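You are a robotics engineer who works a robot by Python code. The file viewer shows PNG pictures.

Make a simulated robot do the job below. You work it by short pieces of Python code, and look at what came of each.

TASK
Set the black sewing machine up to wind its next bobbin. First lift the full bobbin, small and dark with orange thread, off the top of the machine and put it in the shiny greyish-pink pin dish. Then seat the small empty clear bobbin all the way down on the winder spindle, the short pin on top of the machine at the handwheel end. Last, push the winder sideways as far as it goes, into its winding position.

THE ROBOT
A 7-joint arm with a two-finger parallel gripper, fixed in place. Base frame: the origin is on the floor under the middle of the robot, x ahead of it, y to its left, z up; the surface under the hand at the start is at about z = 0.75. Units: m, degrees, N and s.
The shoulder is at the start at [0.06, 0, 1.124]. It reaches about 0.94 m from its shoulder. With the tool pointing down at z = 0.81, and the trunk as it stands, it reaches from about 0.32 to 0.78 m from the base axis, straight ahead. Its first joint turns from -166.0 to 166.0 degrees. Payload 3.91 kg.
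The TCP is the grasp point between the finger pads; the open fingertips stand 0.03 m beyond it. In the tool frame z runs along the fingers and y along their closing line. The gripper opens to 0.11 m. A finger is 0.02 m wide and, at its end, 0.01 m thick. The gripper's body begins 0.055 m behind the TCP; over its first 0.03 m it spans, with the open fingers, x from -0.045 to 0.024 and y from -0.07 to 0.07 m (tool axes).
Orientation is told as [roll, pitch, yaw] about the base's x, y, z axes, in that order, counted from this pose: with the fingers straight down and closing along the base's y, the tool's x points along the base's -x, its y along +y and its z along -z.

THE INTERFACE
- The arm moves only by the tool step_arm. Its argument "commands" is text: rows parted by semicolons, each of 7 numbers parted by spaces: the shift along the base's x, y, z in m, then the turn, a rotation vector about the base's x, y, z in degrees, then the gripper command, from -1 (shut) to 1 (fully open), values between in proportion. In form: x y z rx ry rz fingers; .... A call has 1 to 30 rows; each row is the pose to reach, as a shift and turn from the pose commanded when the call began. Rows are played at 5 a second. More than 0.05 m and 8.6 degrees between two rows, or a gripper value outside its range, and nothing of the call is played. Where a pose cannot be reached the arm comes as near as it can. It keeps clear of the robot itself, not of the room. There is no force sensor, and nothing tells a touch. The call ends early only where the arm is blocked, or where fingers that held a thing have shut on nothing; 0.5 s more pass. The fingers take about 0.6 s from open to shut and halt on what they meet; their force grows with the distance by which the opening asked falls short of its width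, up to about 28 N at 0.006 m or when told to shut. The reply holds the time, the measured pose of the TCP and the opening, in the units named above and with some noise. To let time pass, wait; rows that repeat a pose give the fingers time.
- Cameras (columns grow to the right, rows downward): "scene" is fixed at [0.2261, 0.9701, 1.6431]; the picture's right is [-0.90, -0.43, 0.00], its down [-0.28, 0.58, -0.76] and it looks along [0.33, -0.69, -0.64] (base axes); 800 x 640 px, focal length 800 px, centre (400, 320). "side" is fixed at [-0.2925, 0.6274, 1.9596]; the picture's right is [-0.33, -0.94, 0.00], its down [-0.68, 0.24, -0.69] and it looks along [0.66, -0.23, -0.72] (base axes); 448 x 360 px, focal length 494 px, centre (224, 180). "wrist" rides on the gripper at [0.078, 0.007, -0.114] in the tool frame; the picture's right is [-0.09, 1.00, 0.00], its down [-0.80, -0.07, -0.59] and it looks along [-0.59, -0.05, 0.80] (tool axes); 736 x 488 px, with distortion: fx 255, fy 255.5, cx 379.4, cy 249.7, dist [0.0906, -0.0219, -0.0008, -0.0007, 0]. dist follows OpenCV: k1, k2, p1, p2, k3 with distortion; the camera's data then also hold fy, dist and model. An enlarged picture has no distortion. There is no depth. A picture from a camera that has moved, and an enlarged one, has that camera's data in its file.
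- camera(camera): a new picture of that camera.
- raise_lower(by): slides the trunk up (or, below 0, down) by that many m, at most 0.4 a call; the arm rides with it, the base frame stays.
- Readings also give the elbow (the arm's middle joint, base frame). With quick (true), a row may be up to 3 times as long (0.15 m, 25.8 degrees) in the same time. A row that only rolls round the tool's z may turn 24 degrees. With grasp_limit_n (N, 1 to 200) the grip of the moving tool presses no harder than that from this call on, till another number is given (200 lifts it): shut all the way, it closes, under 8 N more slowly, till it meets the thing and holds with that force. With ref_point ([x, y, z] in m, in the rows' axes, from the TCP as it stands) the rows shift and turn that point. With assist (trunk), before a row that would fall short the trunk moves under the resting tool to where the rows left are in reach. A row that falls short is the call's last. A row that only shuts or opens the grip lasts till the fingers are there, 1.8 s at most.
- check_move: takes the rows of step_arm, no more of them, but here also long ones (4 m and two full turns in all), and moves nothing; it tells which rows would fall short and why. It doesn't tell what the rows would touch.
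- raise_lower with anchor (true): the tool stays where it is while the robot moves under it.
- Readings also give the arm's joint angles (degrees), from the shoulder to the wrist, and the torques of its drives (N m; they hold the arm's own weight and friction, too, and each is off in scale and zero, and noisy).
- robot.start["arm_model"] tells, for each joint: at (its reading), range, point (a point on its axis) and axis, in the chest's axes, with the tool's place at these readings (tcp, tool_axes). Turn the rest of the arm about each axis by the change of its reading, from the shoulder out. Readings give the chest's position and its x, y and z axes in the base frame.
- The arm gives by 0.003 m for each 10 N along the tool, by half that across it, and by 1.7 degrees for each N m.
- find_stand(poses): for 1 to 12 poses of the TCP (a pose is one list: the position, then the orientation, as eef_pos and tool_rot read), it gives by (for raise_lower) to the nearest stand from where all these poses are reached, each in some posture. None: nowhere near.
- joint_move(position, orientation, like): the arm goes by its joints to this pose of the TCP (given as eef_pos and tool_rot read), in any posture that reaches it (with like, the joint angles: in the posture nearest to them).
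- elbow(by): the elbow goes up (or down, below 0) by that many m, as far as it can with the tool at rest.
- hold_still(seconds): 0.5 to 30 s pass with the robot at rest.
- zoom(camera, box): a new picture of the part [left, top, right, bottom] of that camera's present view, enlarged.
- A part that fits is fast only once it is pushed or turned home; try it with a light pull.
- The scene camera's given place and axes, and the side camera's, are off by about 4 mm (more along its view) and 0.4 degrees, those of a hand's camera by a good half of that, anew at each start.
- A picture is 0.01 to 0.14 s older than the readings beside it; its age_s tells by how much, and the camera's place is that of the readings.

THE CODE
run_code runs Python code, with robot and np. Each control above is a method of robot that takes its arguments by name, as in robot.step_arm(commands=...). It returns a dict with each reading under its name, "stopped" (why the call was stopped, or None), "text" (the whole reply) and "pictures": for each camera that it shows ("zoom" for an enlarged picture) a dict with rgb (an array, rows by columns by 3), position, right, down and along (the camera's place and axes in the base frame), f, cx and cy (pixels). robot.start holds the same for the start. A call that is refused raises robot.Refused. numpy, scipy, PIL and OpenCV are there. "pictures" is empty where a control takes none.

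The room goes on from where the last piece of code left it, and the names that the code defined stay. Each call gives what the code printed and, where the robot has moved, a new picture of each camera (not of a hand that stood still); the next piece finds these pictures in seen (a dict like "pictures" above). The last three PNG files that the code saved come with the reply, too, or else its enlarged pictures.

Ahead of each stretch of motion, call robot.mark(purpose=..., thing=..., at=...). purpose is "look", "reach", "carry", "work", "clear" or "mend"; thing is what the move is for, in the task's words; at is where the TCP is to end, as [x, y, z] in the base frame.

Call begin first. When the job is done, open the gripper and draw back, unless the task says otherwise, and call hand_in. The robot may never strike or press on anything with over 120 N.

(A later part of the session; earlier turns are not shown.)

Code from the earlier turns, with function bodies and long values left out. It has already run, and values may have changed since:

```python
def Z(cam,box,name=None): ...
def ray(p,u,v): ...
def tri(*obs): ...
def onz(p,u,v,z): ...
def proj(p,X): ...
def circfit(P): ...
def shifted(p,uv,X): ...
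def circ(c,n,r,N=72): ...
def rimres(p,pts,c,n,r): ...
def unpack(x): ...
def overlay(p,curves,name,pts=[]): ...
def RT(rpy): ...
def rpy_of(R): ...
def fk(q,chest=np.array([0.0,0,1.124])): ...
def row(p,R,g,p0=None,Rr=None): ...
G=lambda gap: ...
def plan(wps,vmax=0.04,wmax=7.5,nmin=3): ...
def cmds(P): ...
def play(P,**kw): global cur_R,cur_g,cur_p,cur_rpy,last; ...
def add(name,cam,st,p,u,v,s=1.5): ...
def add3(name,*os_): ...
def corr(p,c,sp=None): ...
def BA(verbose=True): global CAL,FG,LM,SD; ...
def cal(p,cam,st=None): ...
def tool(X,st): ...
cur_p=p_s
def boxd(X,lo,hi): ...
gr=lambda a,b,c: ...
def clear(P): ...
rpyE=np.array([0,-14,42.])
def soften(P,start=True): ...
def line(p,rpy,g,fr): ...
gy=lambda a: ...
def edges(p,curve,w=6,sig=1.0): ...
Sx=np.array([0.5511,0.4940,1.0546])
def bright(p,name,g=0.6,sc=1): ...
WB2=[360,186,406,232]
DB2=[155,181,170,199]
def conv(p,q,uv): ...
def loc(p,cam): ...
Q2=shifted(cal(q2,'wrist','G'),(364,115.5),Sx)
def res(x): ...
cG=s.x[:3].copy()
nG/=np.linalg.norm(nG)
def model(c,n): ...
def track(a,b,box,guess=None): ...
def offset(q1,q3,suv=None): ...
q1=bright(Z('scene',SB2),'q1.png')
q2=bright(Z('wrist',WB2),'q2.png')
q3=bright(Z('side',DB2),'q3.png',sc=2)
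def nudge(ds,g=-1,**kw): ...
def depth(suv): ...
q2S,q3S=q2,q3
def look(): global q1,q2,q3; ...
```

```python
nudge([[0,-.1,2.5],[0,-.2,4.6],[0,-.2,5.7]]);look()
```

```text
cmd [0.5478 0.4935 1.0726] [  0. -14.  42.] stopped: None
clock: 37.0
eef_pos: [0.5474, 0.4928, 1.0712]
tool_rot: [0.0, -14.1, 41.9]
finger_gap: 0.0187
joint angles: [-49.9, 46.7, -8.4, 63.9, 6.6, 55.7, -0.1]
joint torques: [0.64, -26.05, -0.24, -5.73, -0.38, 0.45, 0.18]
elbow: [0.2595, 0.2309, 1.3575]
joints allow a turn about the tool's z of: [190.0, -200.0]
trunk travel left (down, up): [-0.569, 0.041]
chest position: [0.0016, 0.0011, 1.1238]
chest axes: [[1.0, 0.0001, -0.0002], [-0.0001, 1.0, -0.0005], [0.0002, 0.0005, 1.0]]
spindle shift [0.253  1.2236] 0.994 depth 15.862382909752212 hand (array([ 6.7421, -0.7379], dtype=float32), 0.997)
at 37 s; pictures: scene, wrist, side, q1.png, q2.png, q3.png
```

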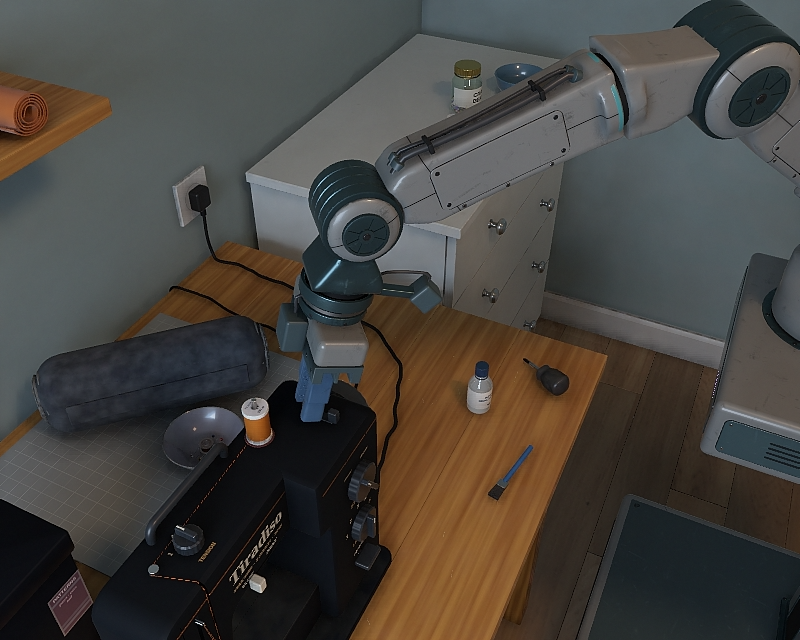

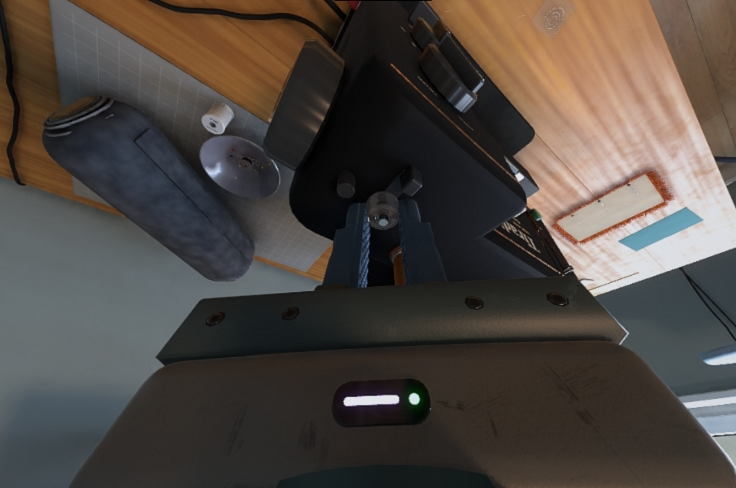

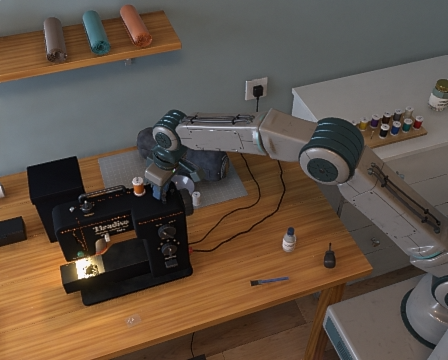

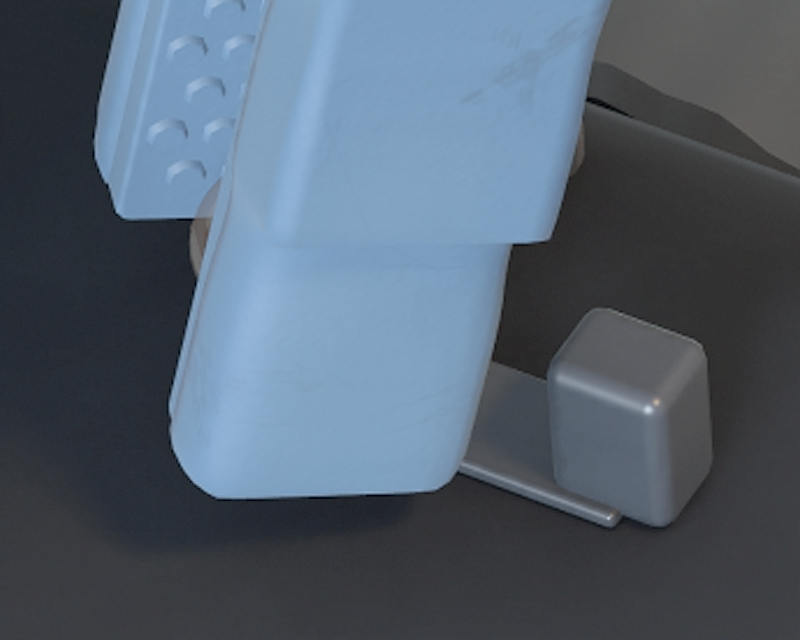

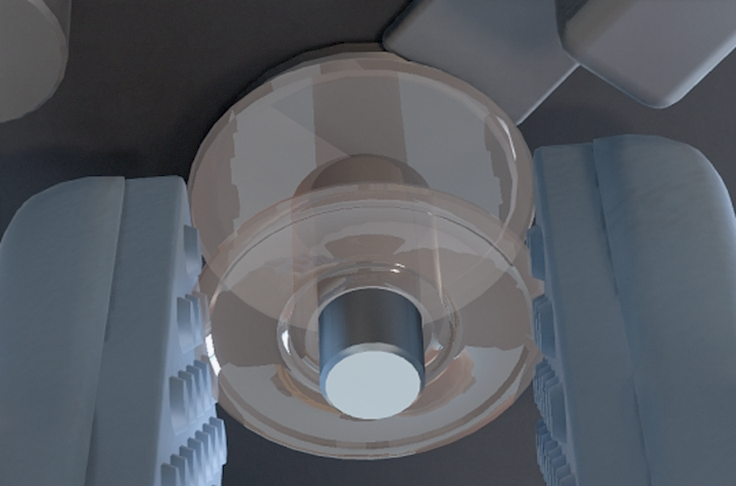

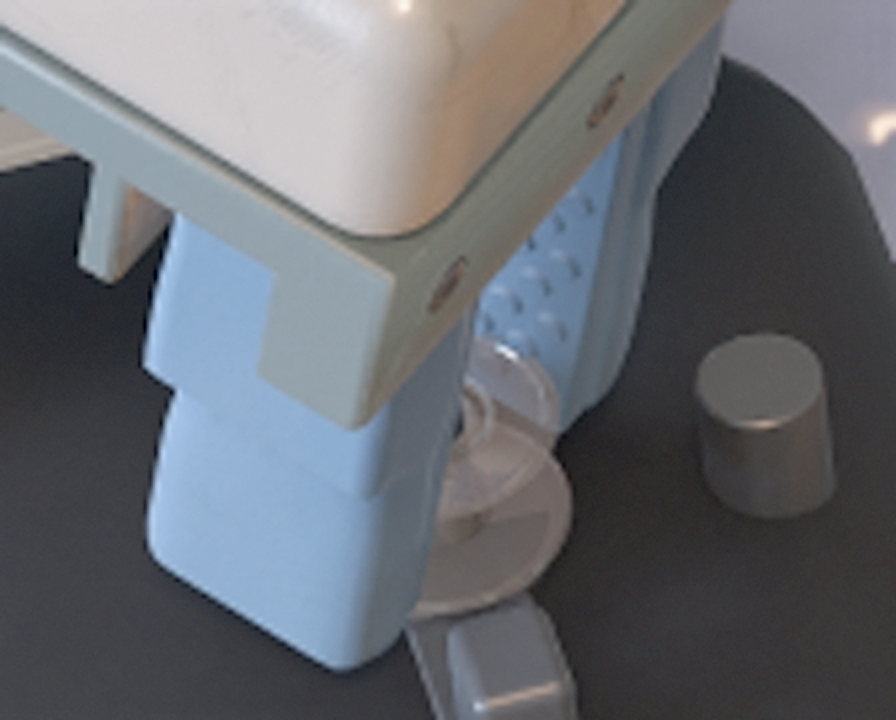

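```python
c=cur_p.copy()
robot.mark(purpose='clear',thing='empty clear bobbin',at=[float(v) for v in c+[0,0,0.026]])
play(np.array([[*(c+[0,0,-0.001]),*rpyE,-1],[*(c+[0,0,-0.001]),*rpyE,G(0.028)]]))
rpyW=np.array([0,-8,0.]);TIP=np.array([0,0,0.03])
tipW=np.array([0.5245,0.515,1.0415]);tcpW=tipW-RT(rpyW)@TIP
c=cur_p.copy()
up_=np.array([[*(c+[0,0,z]),*rpyE,G(0.028)] for z in (0.004,0.013,0.024)])
cur_p=up_[-1,:3].copy()
P=plan([(c+[-0.008,0.007,0.031],[0,-12,30],G(0.018)),(tcpW+[0,0.001,0.022],[0,-8,4],-1)],nmin=5)
cur_p=c
P=np.r_[up_,P[:-1],[[*(tcpW+d),*r,-1] for d,r in (([0,.001,.018],[0,-8,2]),([0,.0005,.009],rpyW),([0,0,.003],rpyW),([0,0,0],rpyW))]]
print(np.c_[[w[:3]+RT(w[3:6])@TIP for w in P],P[:,3:]])
ck=robot.check_move(commands=cmds(P))['text'];print(ck)
if last['finger_gap']>0.025 and 'every row' in ck:
    robot.mark(purpose='reach',thing='winder tab',at=[float(v) for v in tcpW])
    play(P);stW=last
SB3=[285,375,355,435];WB3=[320,160,440,250];DB3=[145,178,185,210]
w1=bright(Z('scene',SB3),'w1.png');w2=bright(Z('wrist',WB3),'w2.png');w3=bright(Z('side',DB3),'w3.png')
```

```text
cmd [0.5478 0.4935 1.0716] [  0. -14.  42.] stopped: None
clock: 38.3
eef_pos: [0.5481, 0.4924, 1.0715]
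tool_rot: [0.0, -14.1, 41.9]
finger_gap: 0.0288
joint angles: [-49.9, 46.7, -8.4, 64.0, 6.5, 55.6, 0.0]
joint torques: [-0.52, -25.15, -0.16, -6.29, -0.12, -0.13, 0.19]
elbow: [0.2595, 0.2309, 1.3575]
joints allow a turn about the tool's z of: [190.0, -200.0]
trunk travel left (down, up): [-0.569, 0.041]
chest position: [0.0014, 0.0008, 1.1239]
chest axes: [[1.0, -0.0001, 0.0], [0.0001, 1.0, -0.0003], [0.0, 0.0003, 1.0]]
[[  0.5532   0.4984   1.0465   0.     -14.      42.      -0.4909]
 [  0.5532   0.4984   1.0555   0.     -14.      42.      -0.4909]
 [  0.5532   0.4984   1.0665   0.     -14.      42.      -0.4909]
 [  0.5515   0.4995   1.0687   0.     -13.5635  39.4349  -0.5316]
 [  0.5482   0.5017   1.0722   0.     -12.7027  34.3027  -0.6105]
 [  0.5436   0.5046   1.0732   0.     -11.6603  27.8819  -0.702 ]
 [  0.5388   0.5076   1.0726   0.     -10.6425  21.4571  -0.7886]
 [  0.5338   0.5107   1.0709   0.      -9.6461  15.029   -0.8711]
 [  0.5292   0.5134   1.0681   0.      -8.8123   9.5161  -0.9378]
 [  0.5261   0.5153   1.0653   0.      -8.2682   5.8391  -0.9798]
 [  0.5245   0.5161   1.0595   0.      -8.       2.      -1.    ]
 [  0.5245   0.5155   1.0505   0.      -8.       0.      -1.    ]
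 [  0.5245   0.515    1.0445   0.      -8.       0.      -1.    ]
 [  0.5245   0.515    1.0415   0.      -8.       0.      -1.    ]]
every row is in reach
cmd [0.5203 0.515  1.0712] [ 0. -8.  0.] stopped: None
clock: 41.6
eef_pos: [0.5195, 0.5144, 1.0694]
tool_rot: [-0.2, -8.4, -0.1]
finger_gap: 0.0
joint angles: [-58.9, 53.1, -20.3, 53.3, 10.7, 70.0, 44.0]
joint torques: [-0.83, -27.44, -0.82, -5.91, -0.25, -0.08, 0.13]
elbow: [0.2399, 0.2723, 1.3238]
joints allow a turn about the tool's z of: [140.0, -240.0]
trunk travel left (down, up): [-0.569, 0.041]
chest position: [0.0014, 0.0008, 1.1234]
chest axes: [[1.0, 0.0, 0.0], [0.0, 1.0, -0.0003], [0.0, 0.0003, 1.0]]
at 42 s; pictures: scene, wrist, side, w1.png, w2.png, w3.png
```

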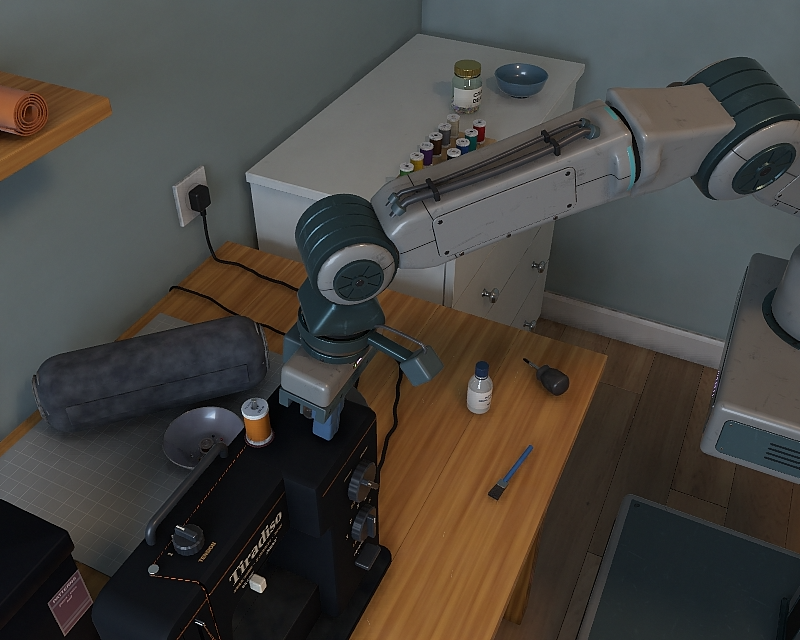

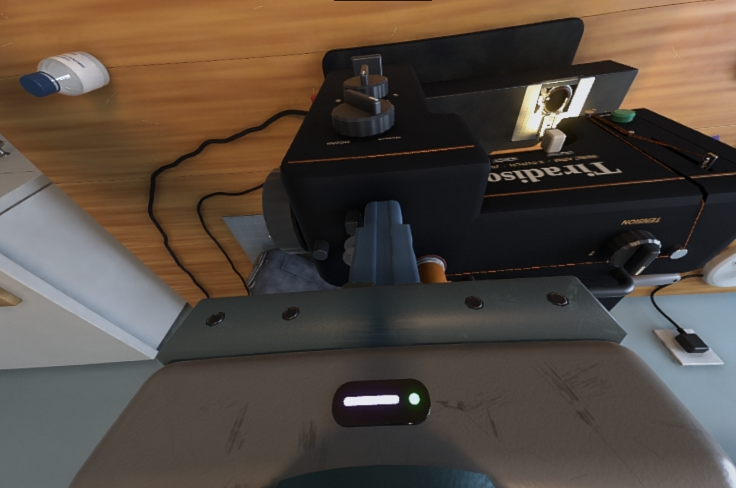

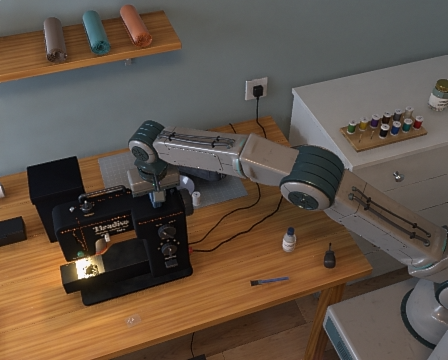

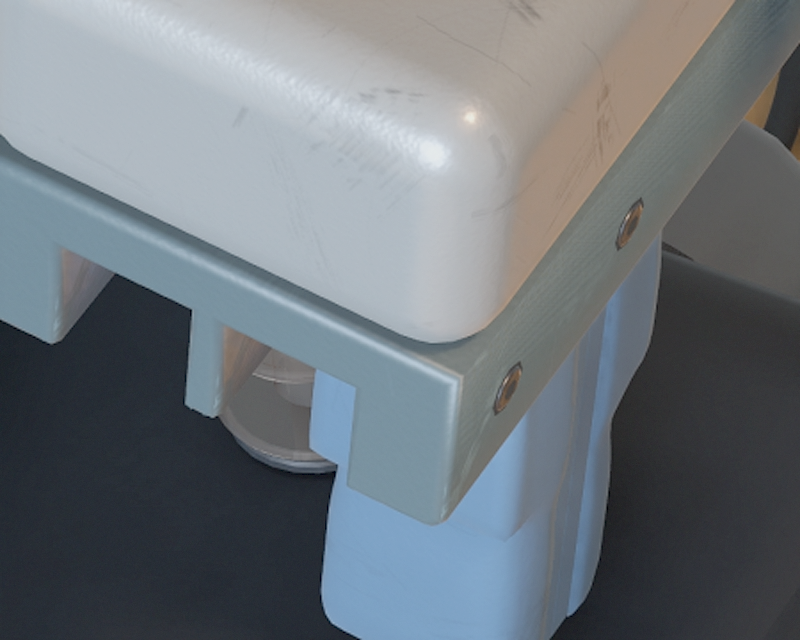

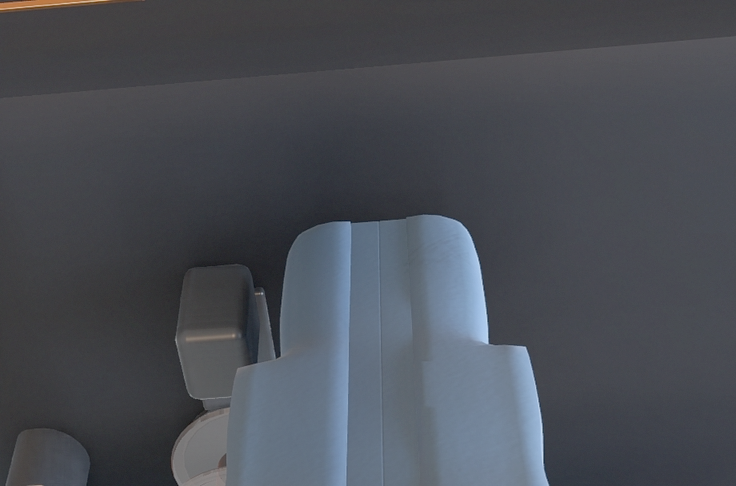

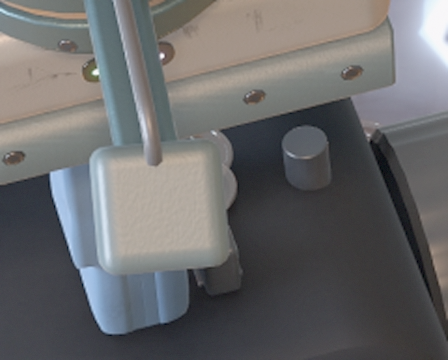

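```python
WB4=[295,190,415,275]
w2_0=bright(Z('wrist',WB4),None);w3_0=bright(Z('side',DB3),None,sc=2)
robot.mark(purpose='work',thing='push the winder into its winding position',at=[0.5203,0.496,1.072])
nudge([[0,-2,.4],[0,-5,.8],[0,-8,.8],[0,-10.5,.8],[0,-13,.8],[0,-15,.8]])
def lookw():
    global w1,w2,w3
    w1=bright(Z('scene',SB3),'w1.png');w2=bright(Z('wrist',WB4),'w2.png');w3=bright(Z('side',DB3),'w3.png',sc=2)
lookw()
```

```text
cmd [0.5203 0.5    1.072 ] [ 0. -8.  0.] stopped: None
clock: 43.3
eef_pos: [0.5213, 0.5016, 1.0724]
tool_rot: [-0.2, -8.4, -0.1]
finger_gap: 0.0
joint angles: [-58.7, 51.1, -20.4, 56.9, 10.4, 68.4, 43.0]
joint torques: [-0.58, -25.98, -0.91, -6.13, -0.28, 0.07, 0.24]
elbow: [0.2362, 0.2655, 1.3354]
joints allow a turn about the tool's z of: [140.0, -240.0]
trunk travel left (down, up): [-0.569, 0.041]
chest position: [0.0015, 0.0008, 1.1234]
chest axes: [[1.0, -0.0001, -0.0001], [0.0001, 1.0, -0.0002], [0.0001, 0.0002, 1.0]]
at 43 s; pictures: scene, wrist, side, w1.png, w2.png, w3.png
```

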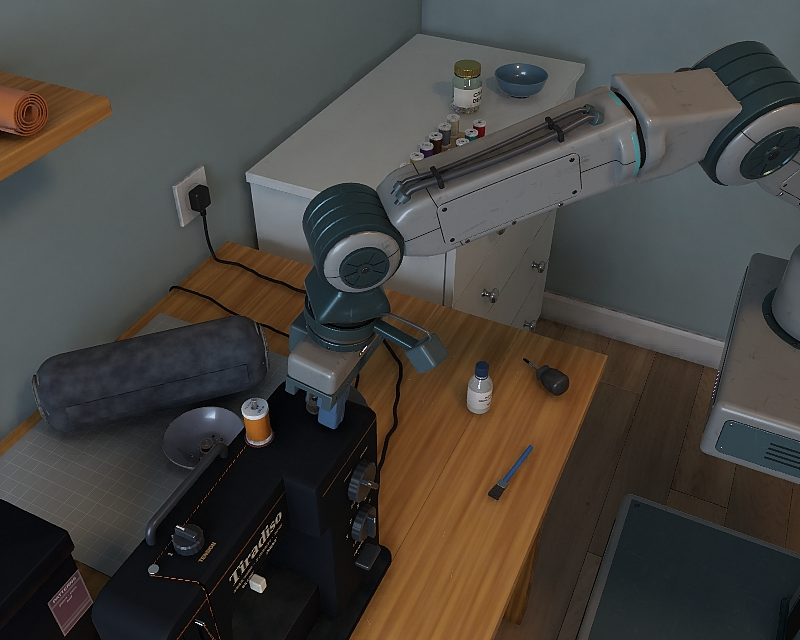

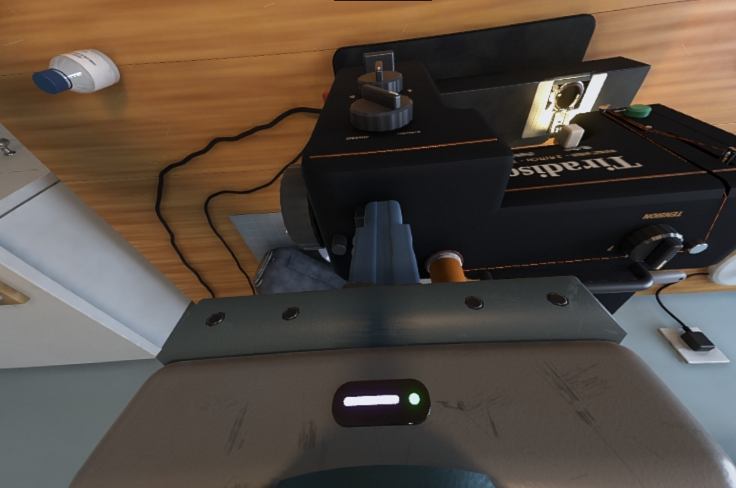

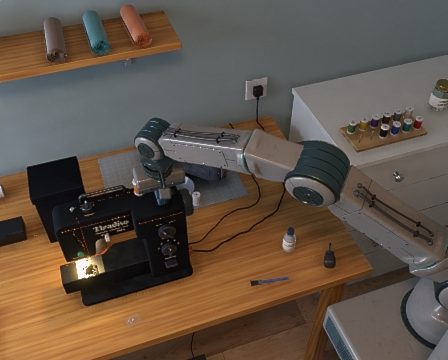

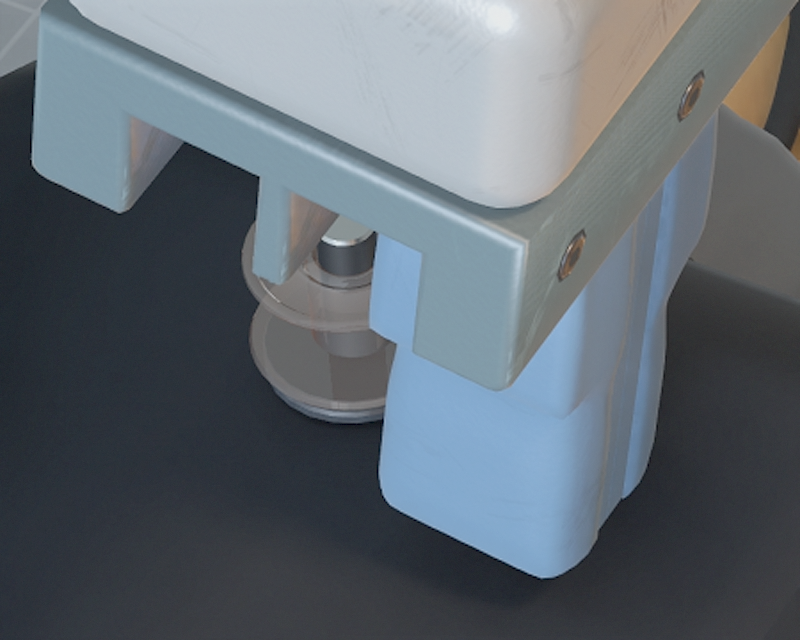

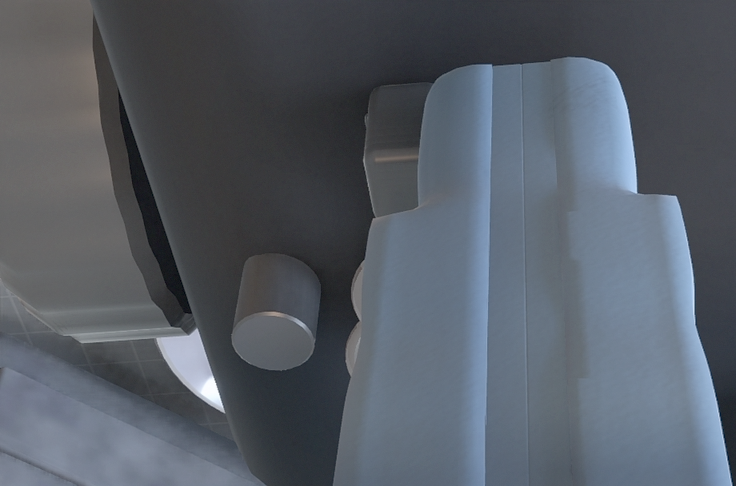

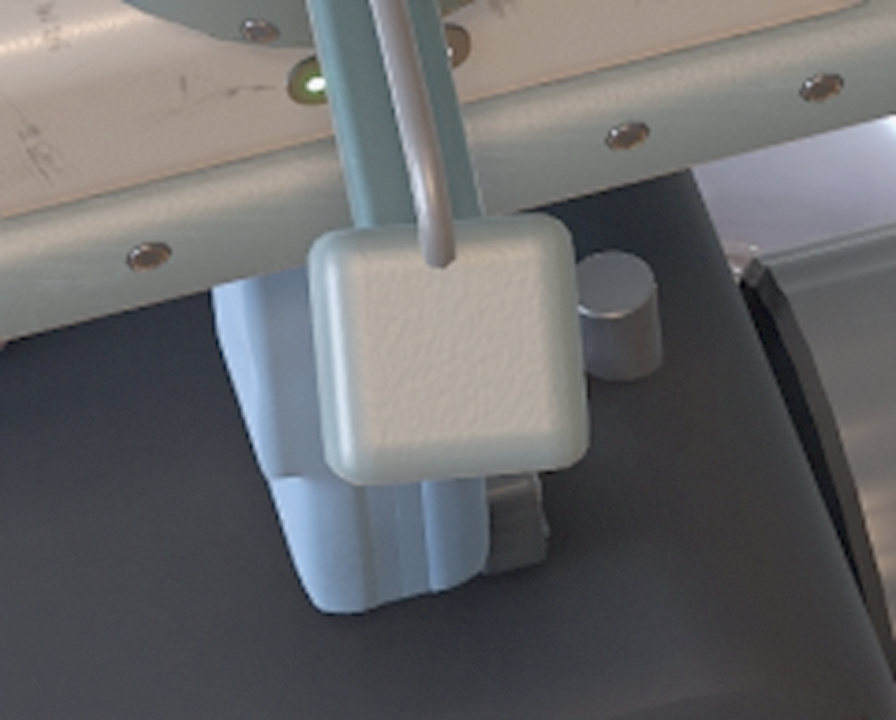

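```python
W1=loc(w1,'scene');w1a=w1
print('spindle',(onz(W1,347,229,Sx[2])-Sx)*1e3)
nudge([[-.2,-2,-.4],[-.4,-4,-.8],[-.4,-5.5,-.8]]);lookw()
s,c=track(w1a,w1,(245,335,375,430));print(s,c,(onz(W1,347+s[0],229+s[1],Sx[2])-Sx)*1e3)
```

```text
spindle [-0.4932 -6.707   0.    ]
cmd [0.5199 0.4945 1.0712] [ 0. -8.  0.] stopped: None
clock: 44.2
eef_pos: [0.5202, 0.497, 1.0722]
tool_rot: [0.3, -8.5, 0.2]
finger_gap: 0.0
joint angles: [-58.9, 49.9, -20.3, 59.2, 10.4, 66.7, 42.5]
joint torques: [0.5, -24.6, -1.3, -3.87, -0.87, 1.89, 0.18]
elbow: [0.2302, 0.2619, 1.341]
joints allow a turn about the tool's z of: [150.0, -240.0]
trunk travel left (down, up): [-0.569, 0.041]
chest position: [0.0013, 0.0016, 1.1237]
chest axes: [[1.0, 0.0005, -0.0006], [-0.0005, 1.0, -0.0011], [0.0006, 0.0011, 1.0]]
[ 14.0269 -18.8093] 0.993 [-0.4444 -9.4832  0.    ]
at 45 s; pictures: scene, wrist, side, w1.png, w2.png, w3.png
```

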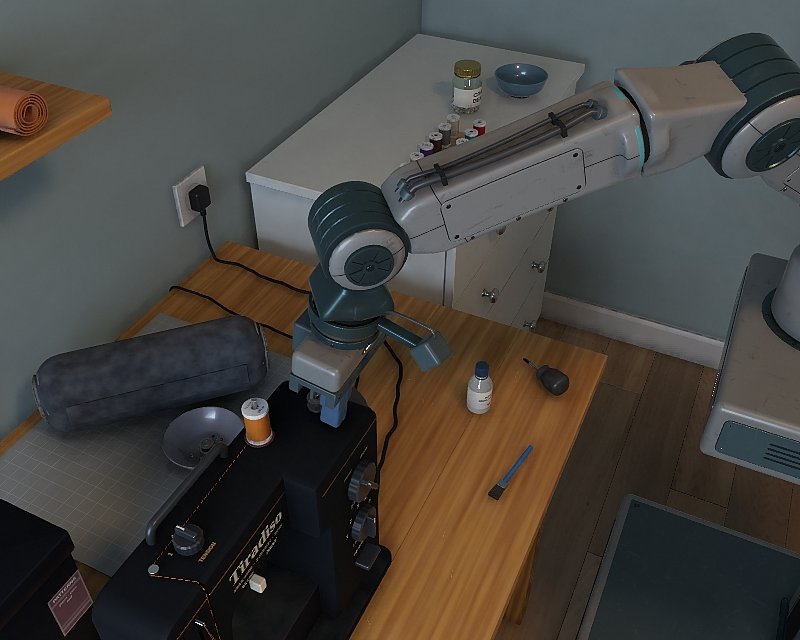

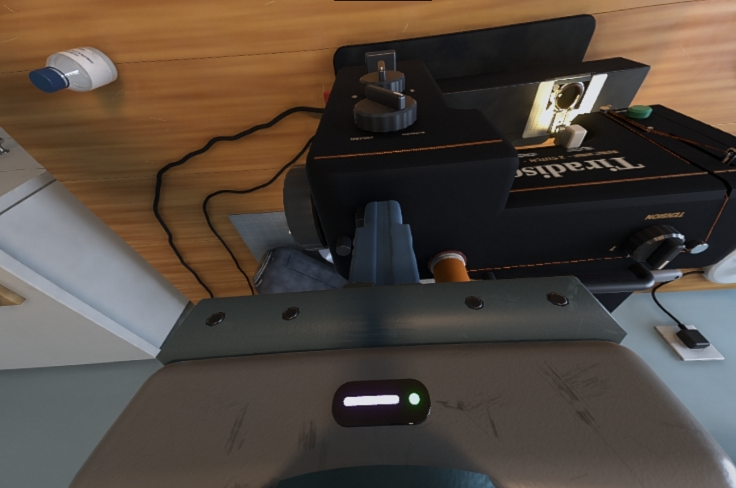

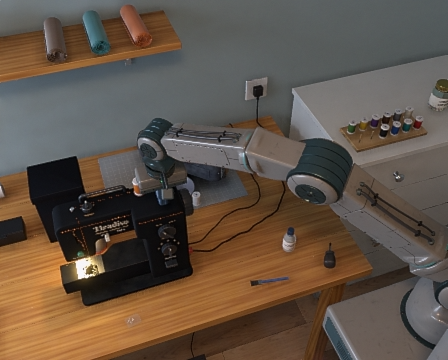

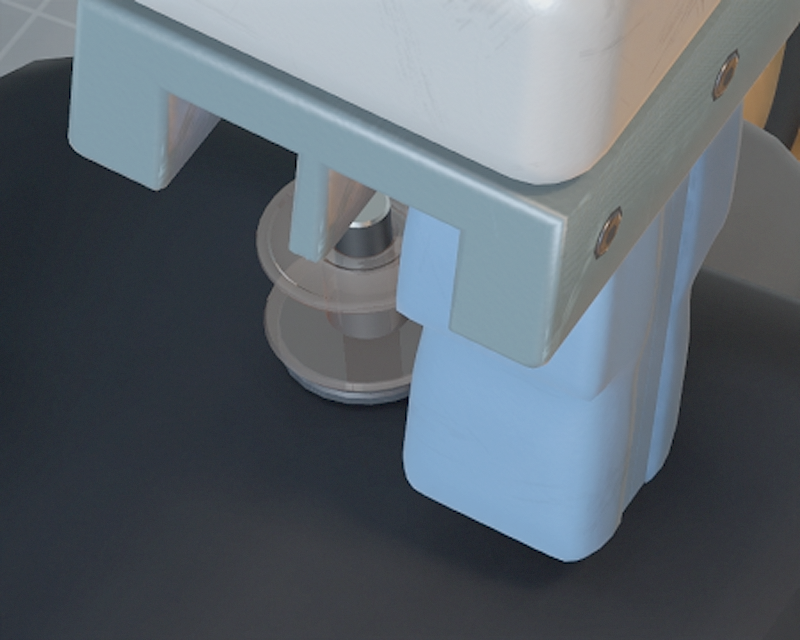

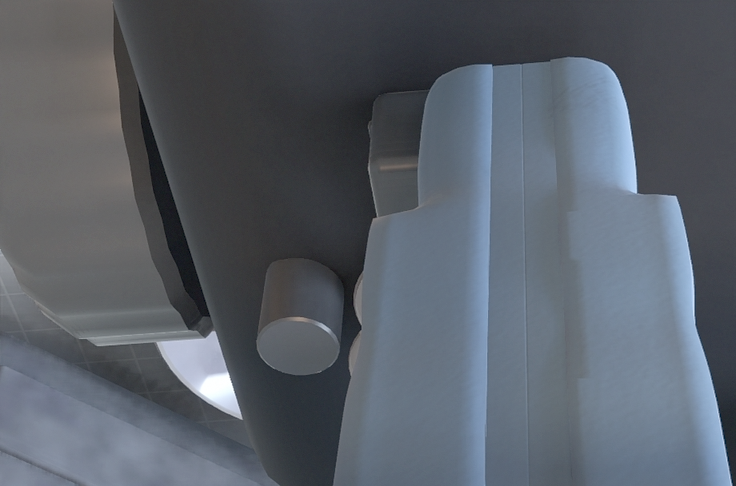

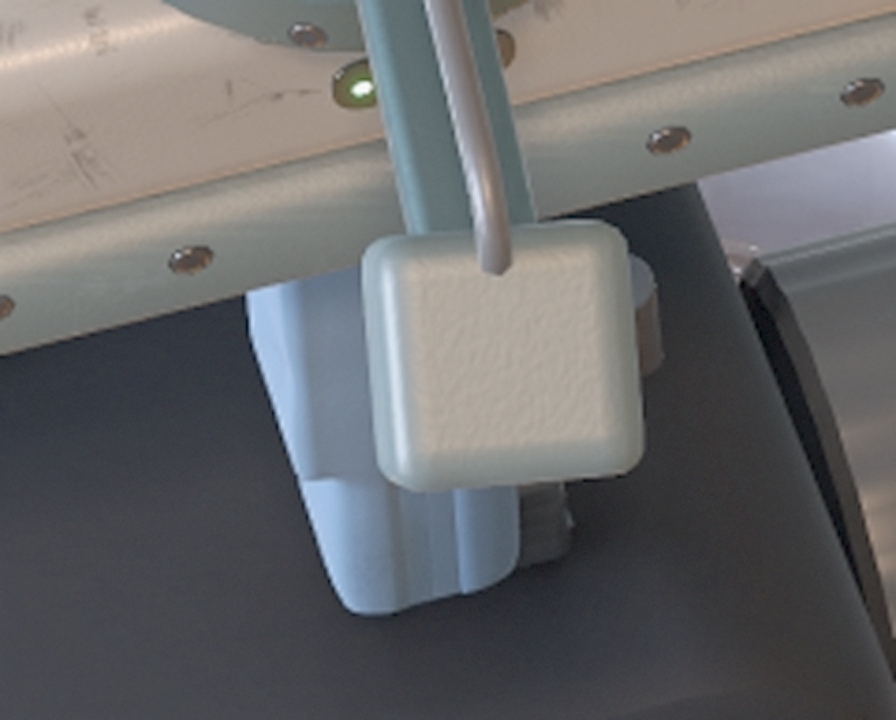

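```python
w1b=w1
nudge([[0,-1.2,0]]);lookw()
print(track(w1b,w1,(260,315,390,410)))
```

```text
cmd [0.5199 0.4933 1.0712] [ 0. -8.  0.] stopped: None
clock: 45.5
eef_pos: [0.5201, 0.4969, 1.0722]
tool_rot: [0.4, -8.5, 0.3]
finger_gap: 0.0
joint angles: [-58.9, 49.8, -20.3, 59.4, 10.4, 66.5, 42.4]
joint torques: [3.45, -25.34, -1.74, -3.64, -1.24, 1.99, 0.18]
elbow: [0.2303, 0.261, 1.3406]
joints allow a turn about the tool's z of: [150.0, -240.0]
trunk travel left (down, up): [-0.569, 0.041]
chest position: [0.0012, 0.0017, 1.1237]
chest axes: [[1.0, 0.0001, -0.0005], [-0.0001, 1.0, -0.0012], [0.0005, 0.0012, 1.0]]
(array([ 0.0719, -0.033 ], dtype=float32), 0.998)
at 46 s; pictures: scene, wrist, side, w1.png, w2.png, w3.png
```

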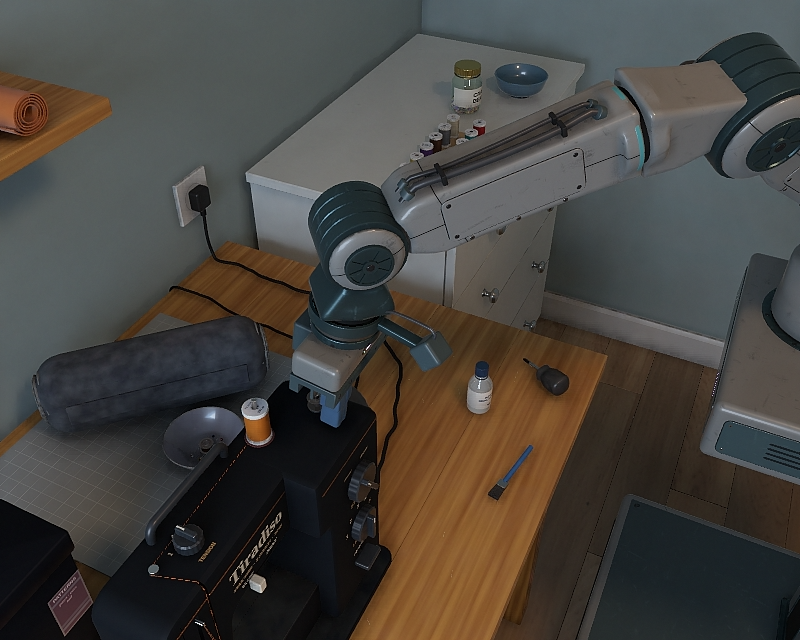

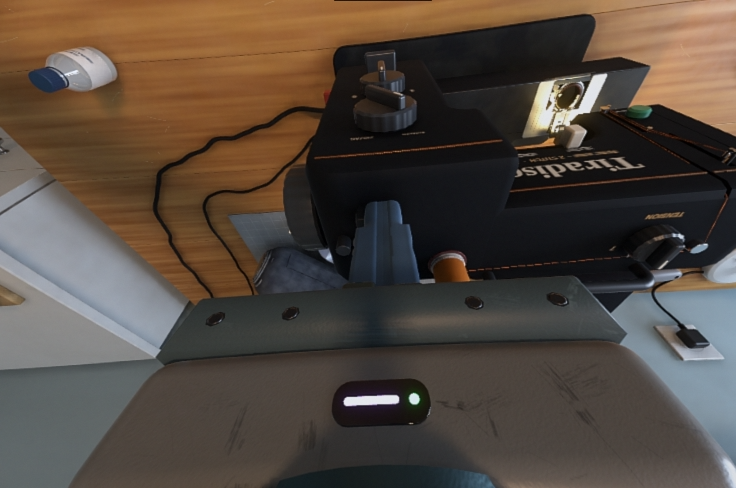

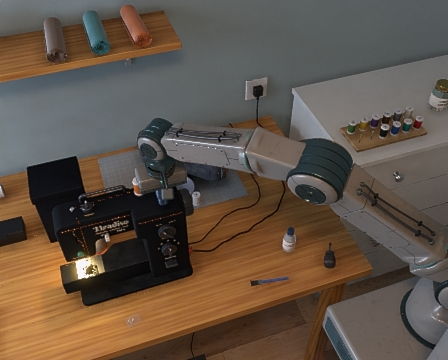

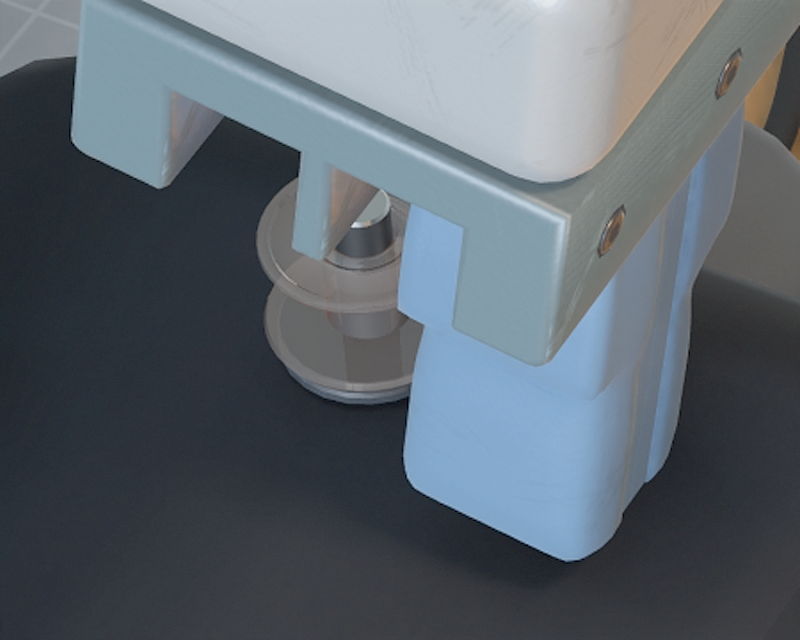

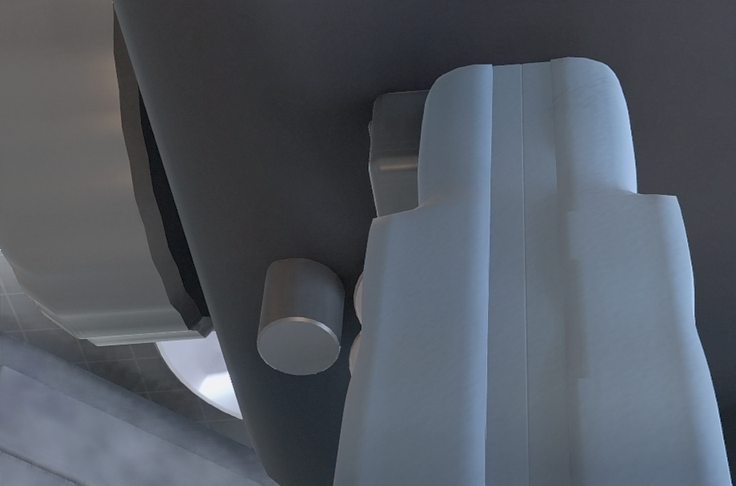

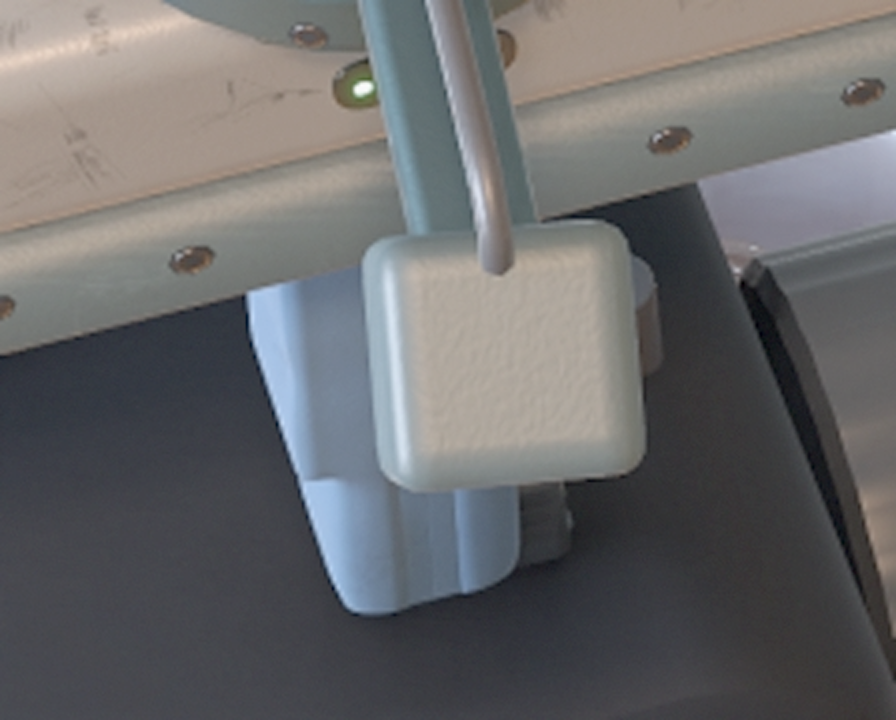

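```python
c=cur_p.copy();end=np.array([0.45,0.39,1.20])
robot.mark(purpose='clear',thing='winder',at=[float(v) for v in end])
head=np.array([[*(c+np.array(d)*1e-3),*rpyW,-1] for d in ([0,4,0.5],[0,9,3],[-1,11,15],[-3,10,35])])
cur_p=head[-1,:3].copy()
P=plan([(c+[-0.02,-0.01,0.08],rpyW,-0.2),(end,rpyW,1)]);cur_p=c
play(np.r_[head,P])
v1=bright(Z('scene',SB3),'v1.png',g=0.7);print('winder shift since push',track(w1,v1,(260,315,390,410)))
v2=bright(Z('side',[148,172,200,212]),'v2.png',g=0.7,sc=2)
v3=Z('scene',[150,385,280,485],'v3.png')
```

```text
cmd [0.45 0.39 1.2 ] [ 0. -8.  0.] stopped: None
clock: 48.1
eef_pos: [0.4487, 0.3897, 1.2001]
tool_rot: [0.2, -8.3, 0.1]
finger_gap: 0.1095
joint angles: [-63.4, 24.0, -22.6, 82.8, 3.8, 68.8, 41.7]
joint torques: [-1.14, -18.3, -0.38, -6.13, -0.23, 0.01, 0.27]
elbow: [0.1565, 0.1617, 1.455]
joints allow a turn about the tool's z of: [170.0, -230.0]
trunk travel left (down, up): [-0.569, 0.041]
chest position: [0.0003, 0.0003, 1.124]
chest axes: [[1.0, 0.0, -0.0001], [0.0, 1.0, -0.0002], [0.0001, 0.0002, 1.0]]
winder shift since push (array([ 0.2054, -0.0593], dtype=float32), 0.989)
at 48 s; pictures: scene, wrist, side, v1.png, v2.png, v3.png
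```

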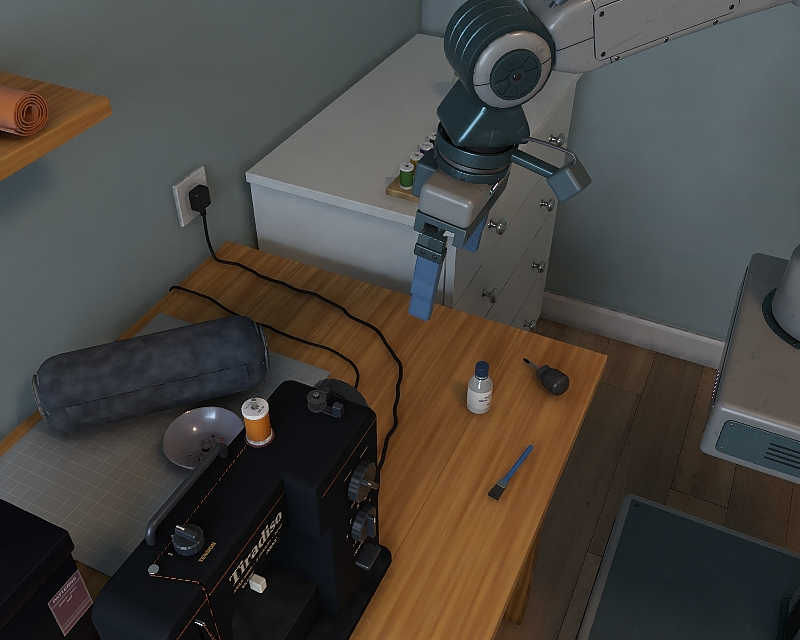

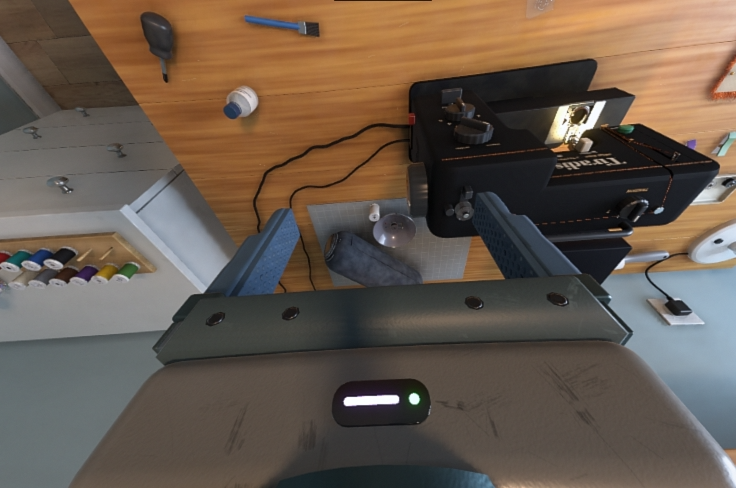

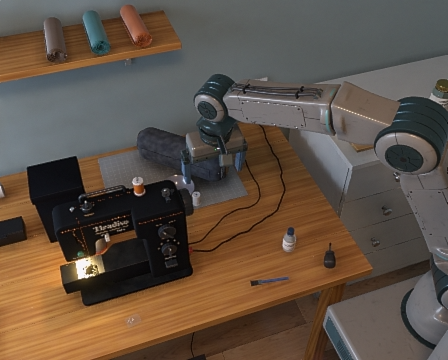

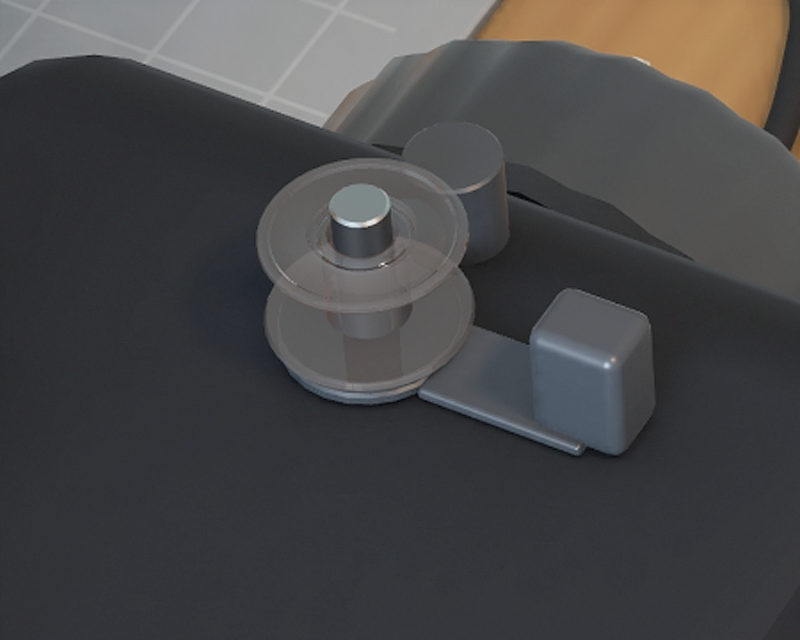

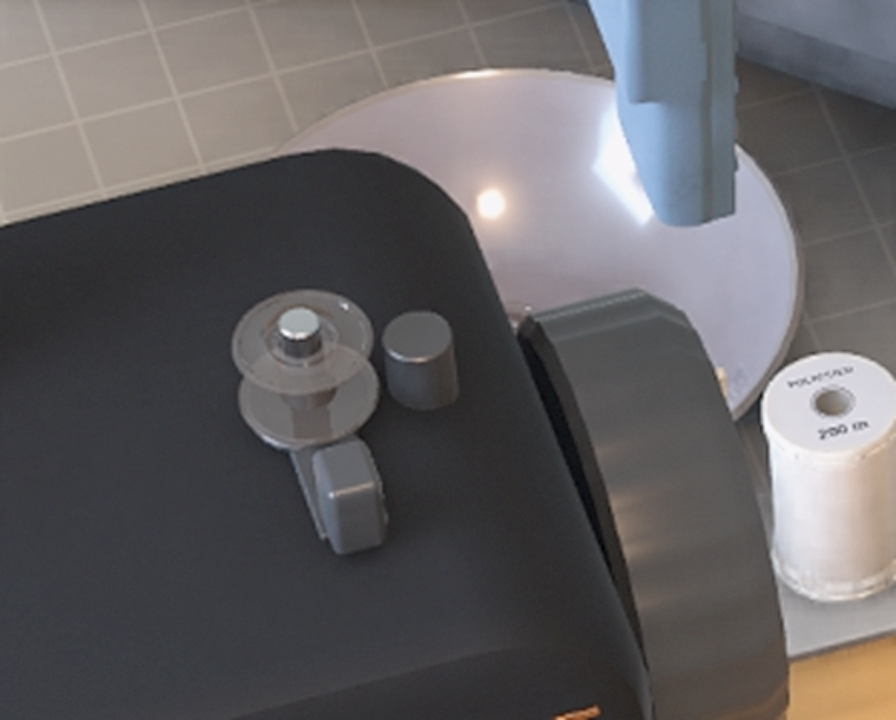

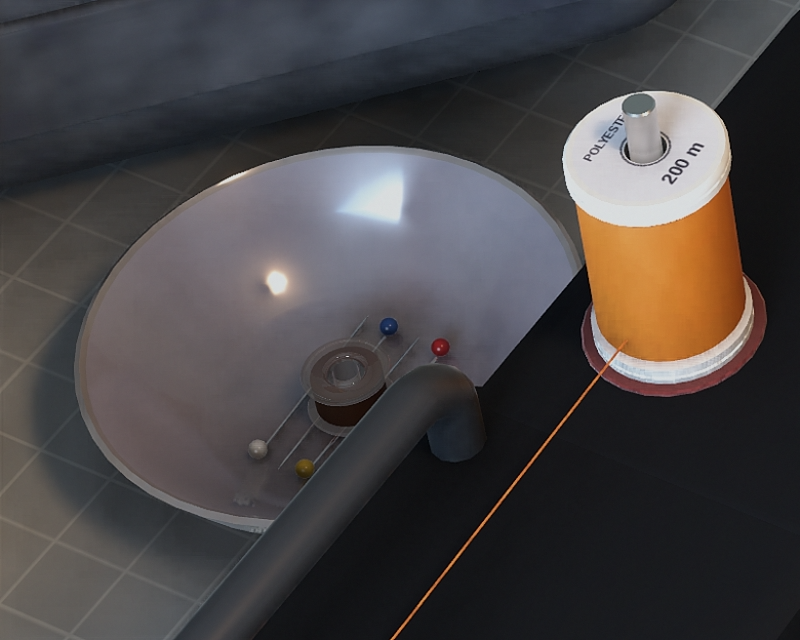

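Request:
hand_in()

```text
Handed in.
```

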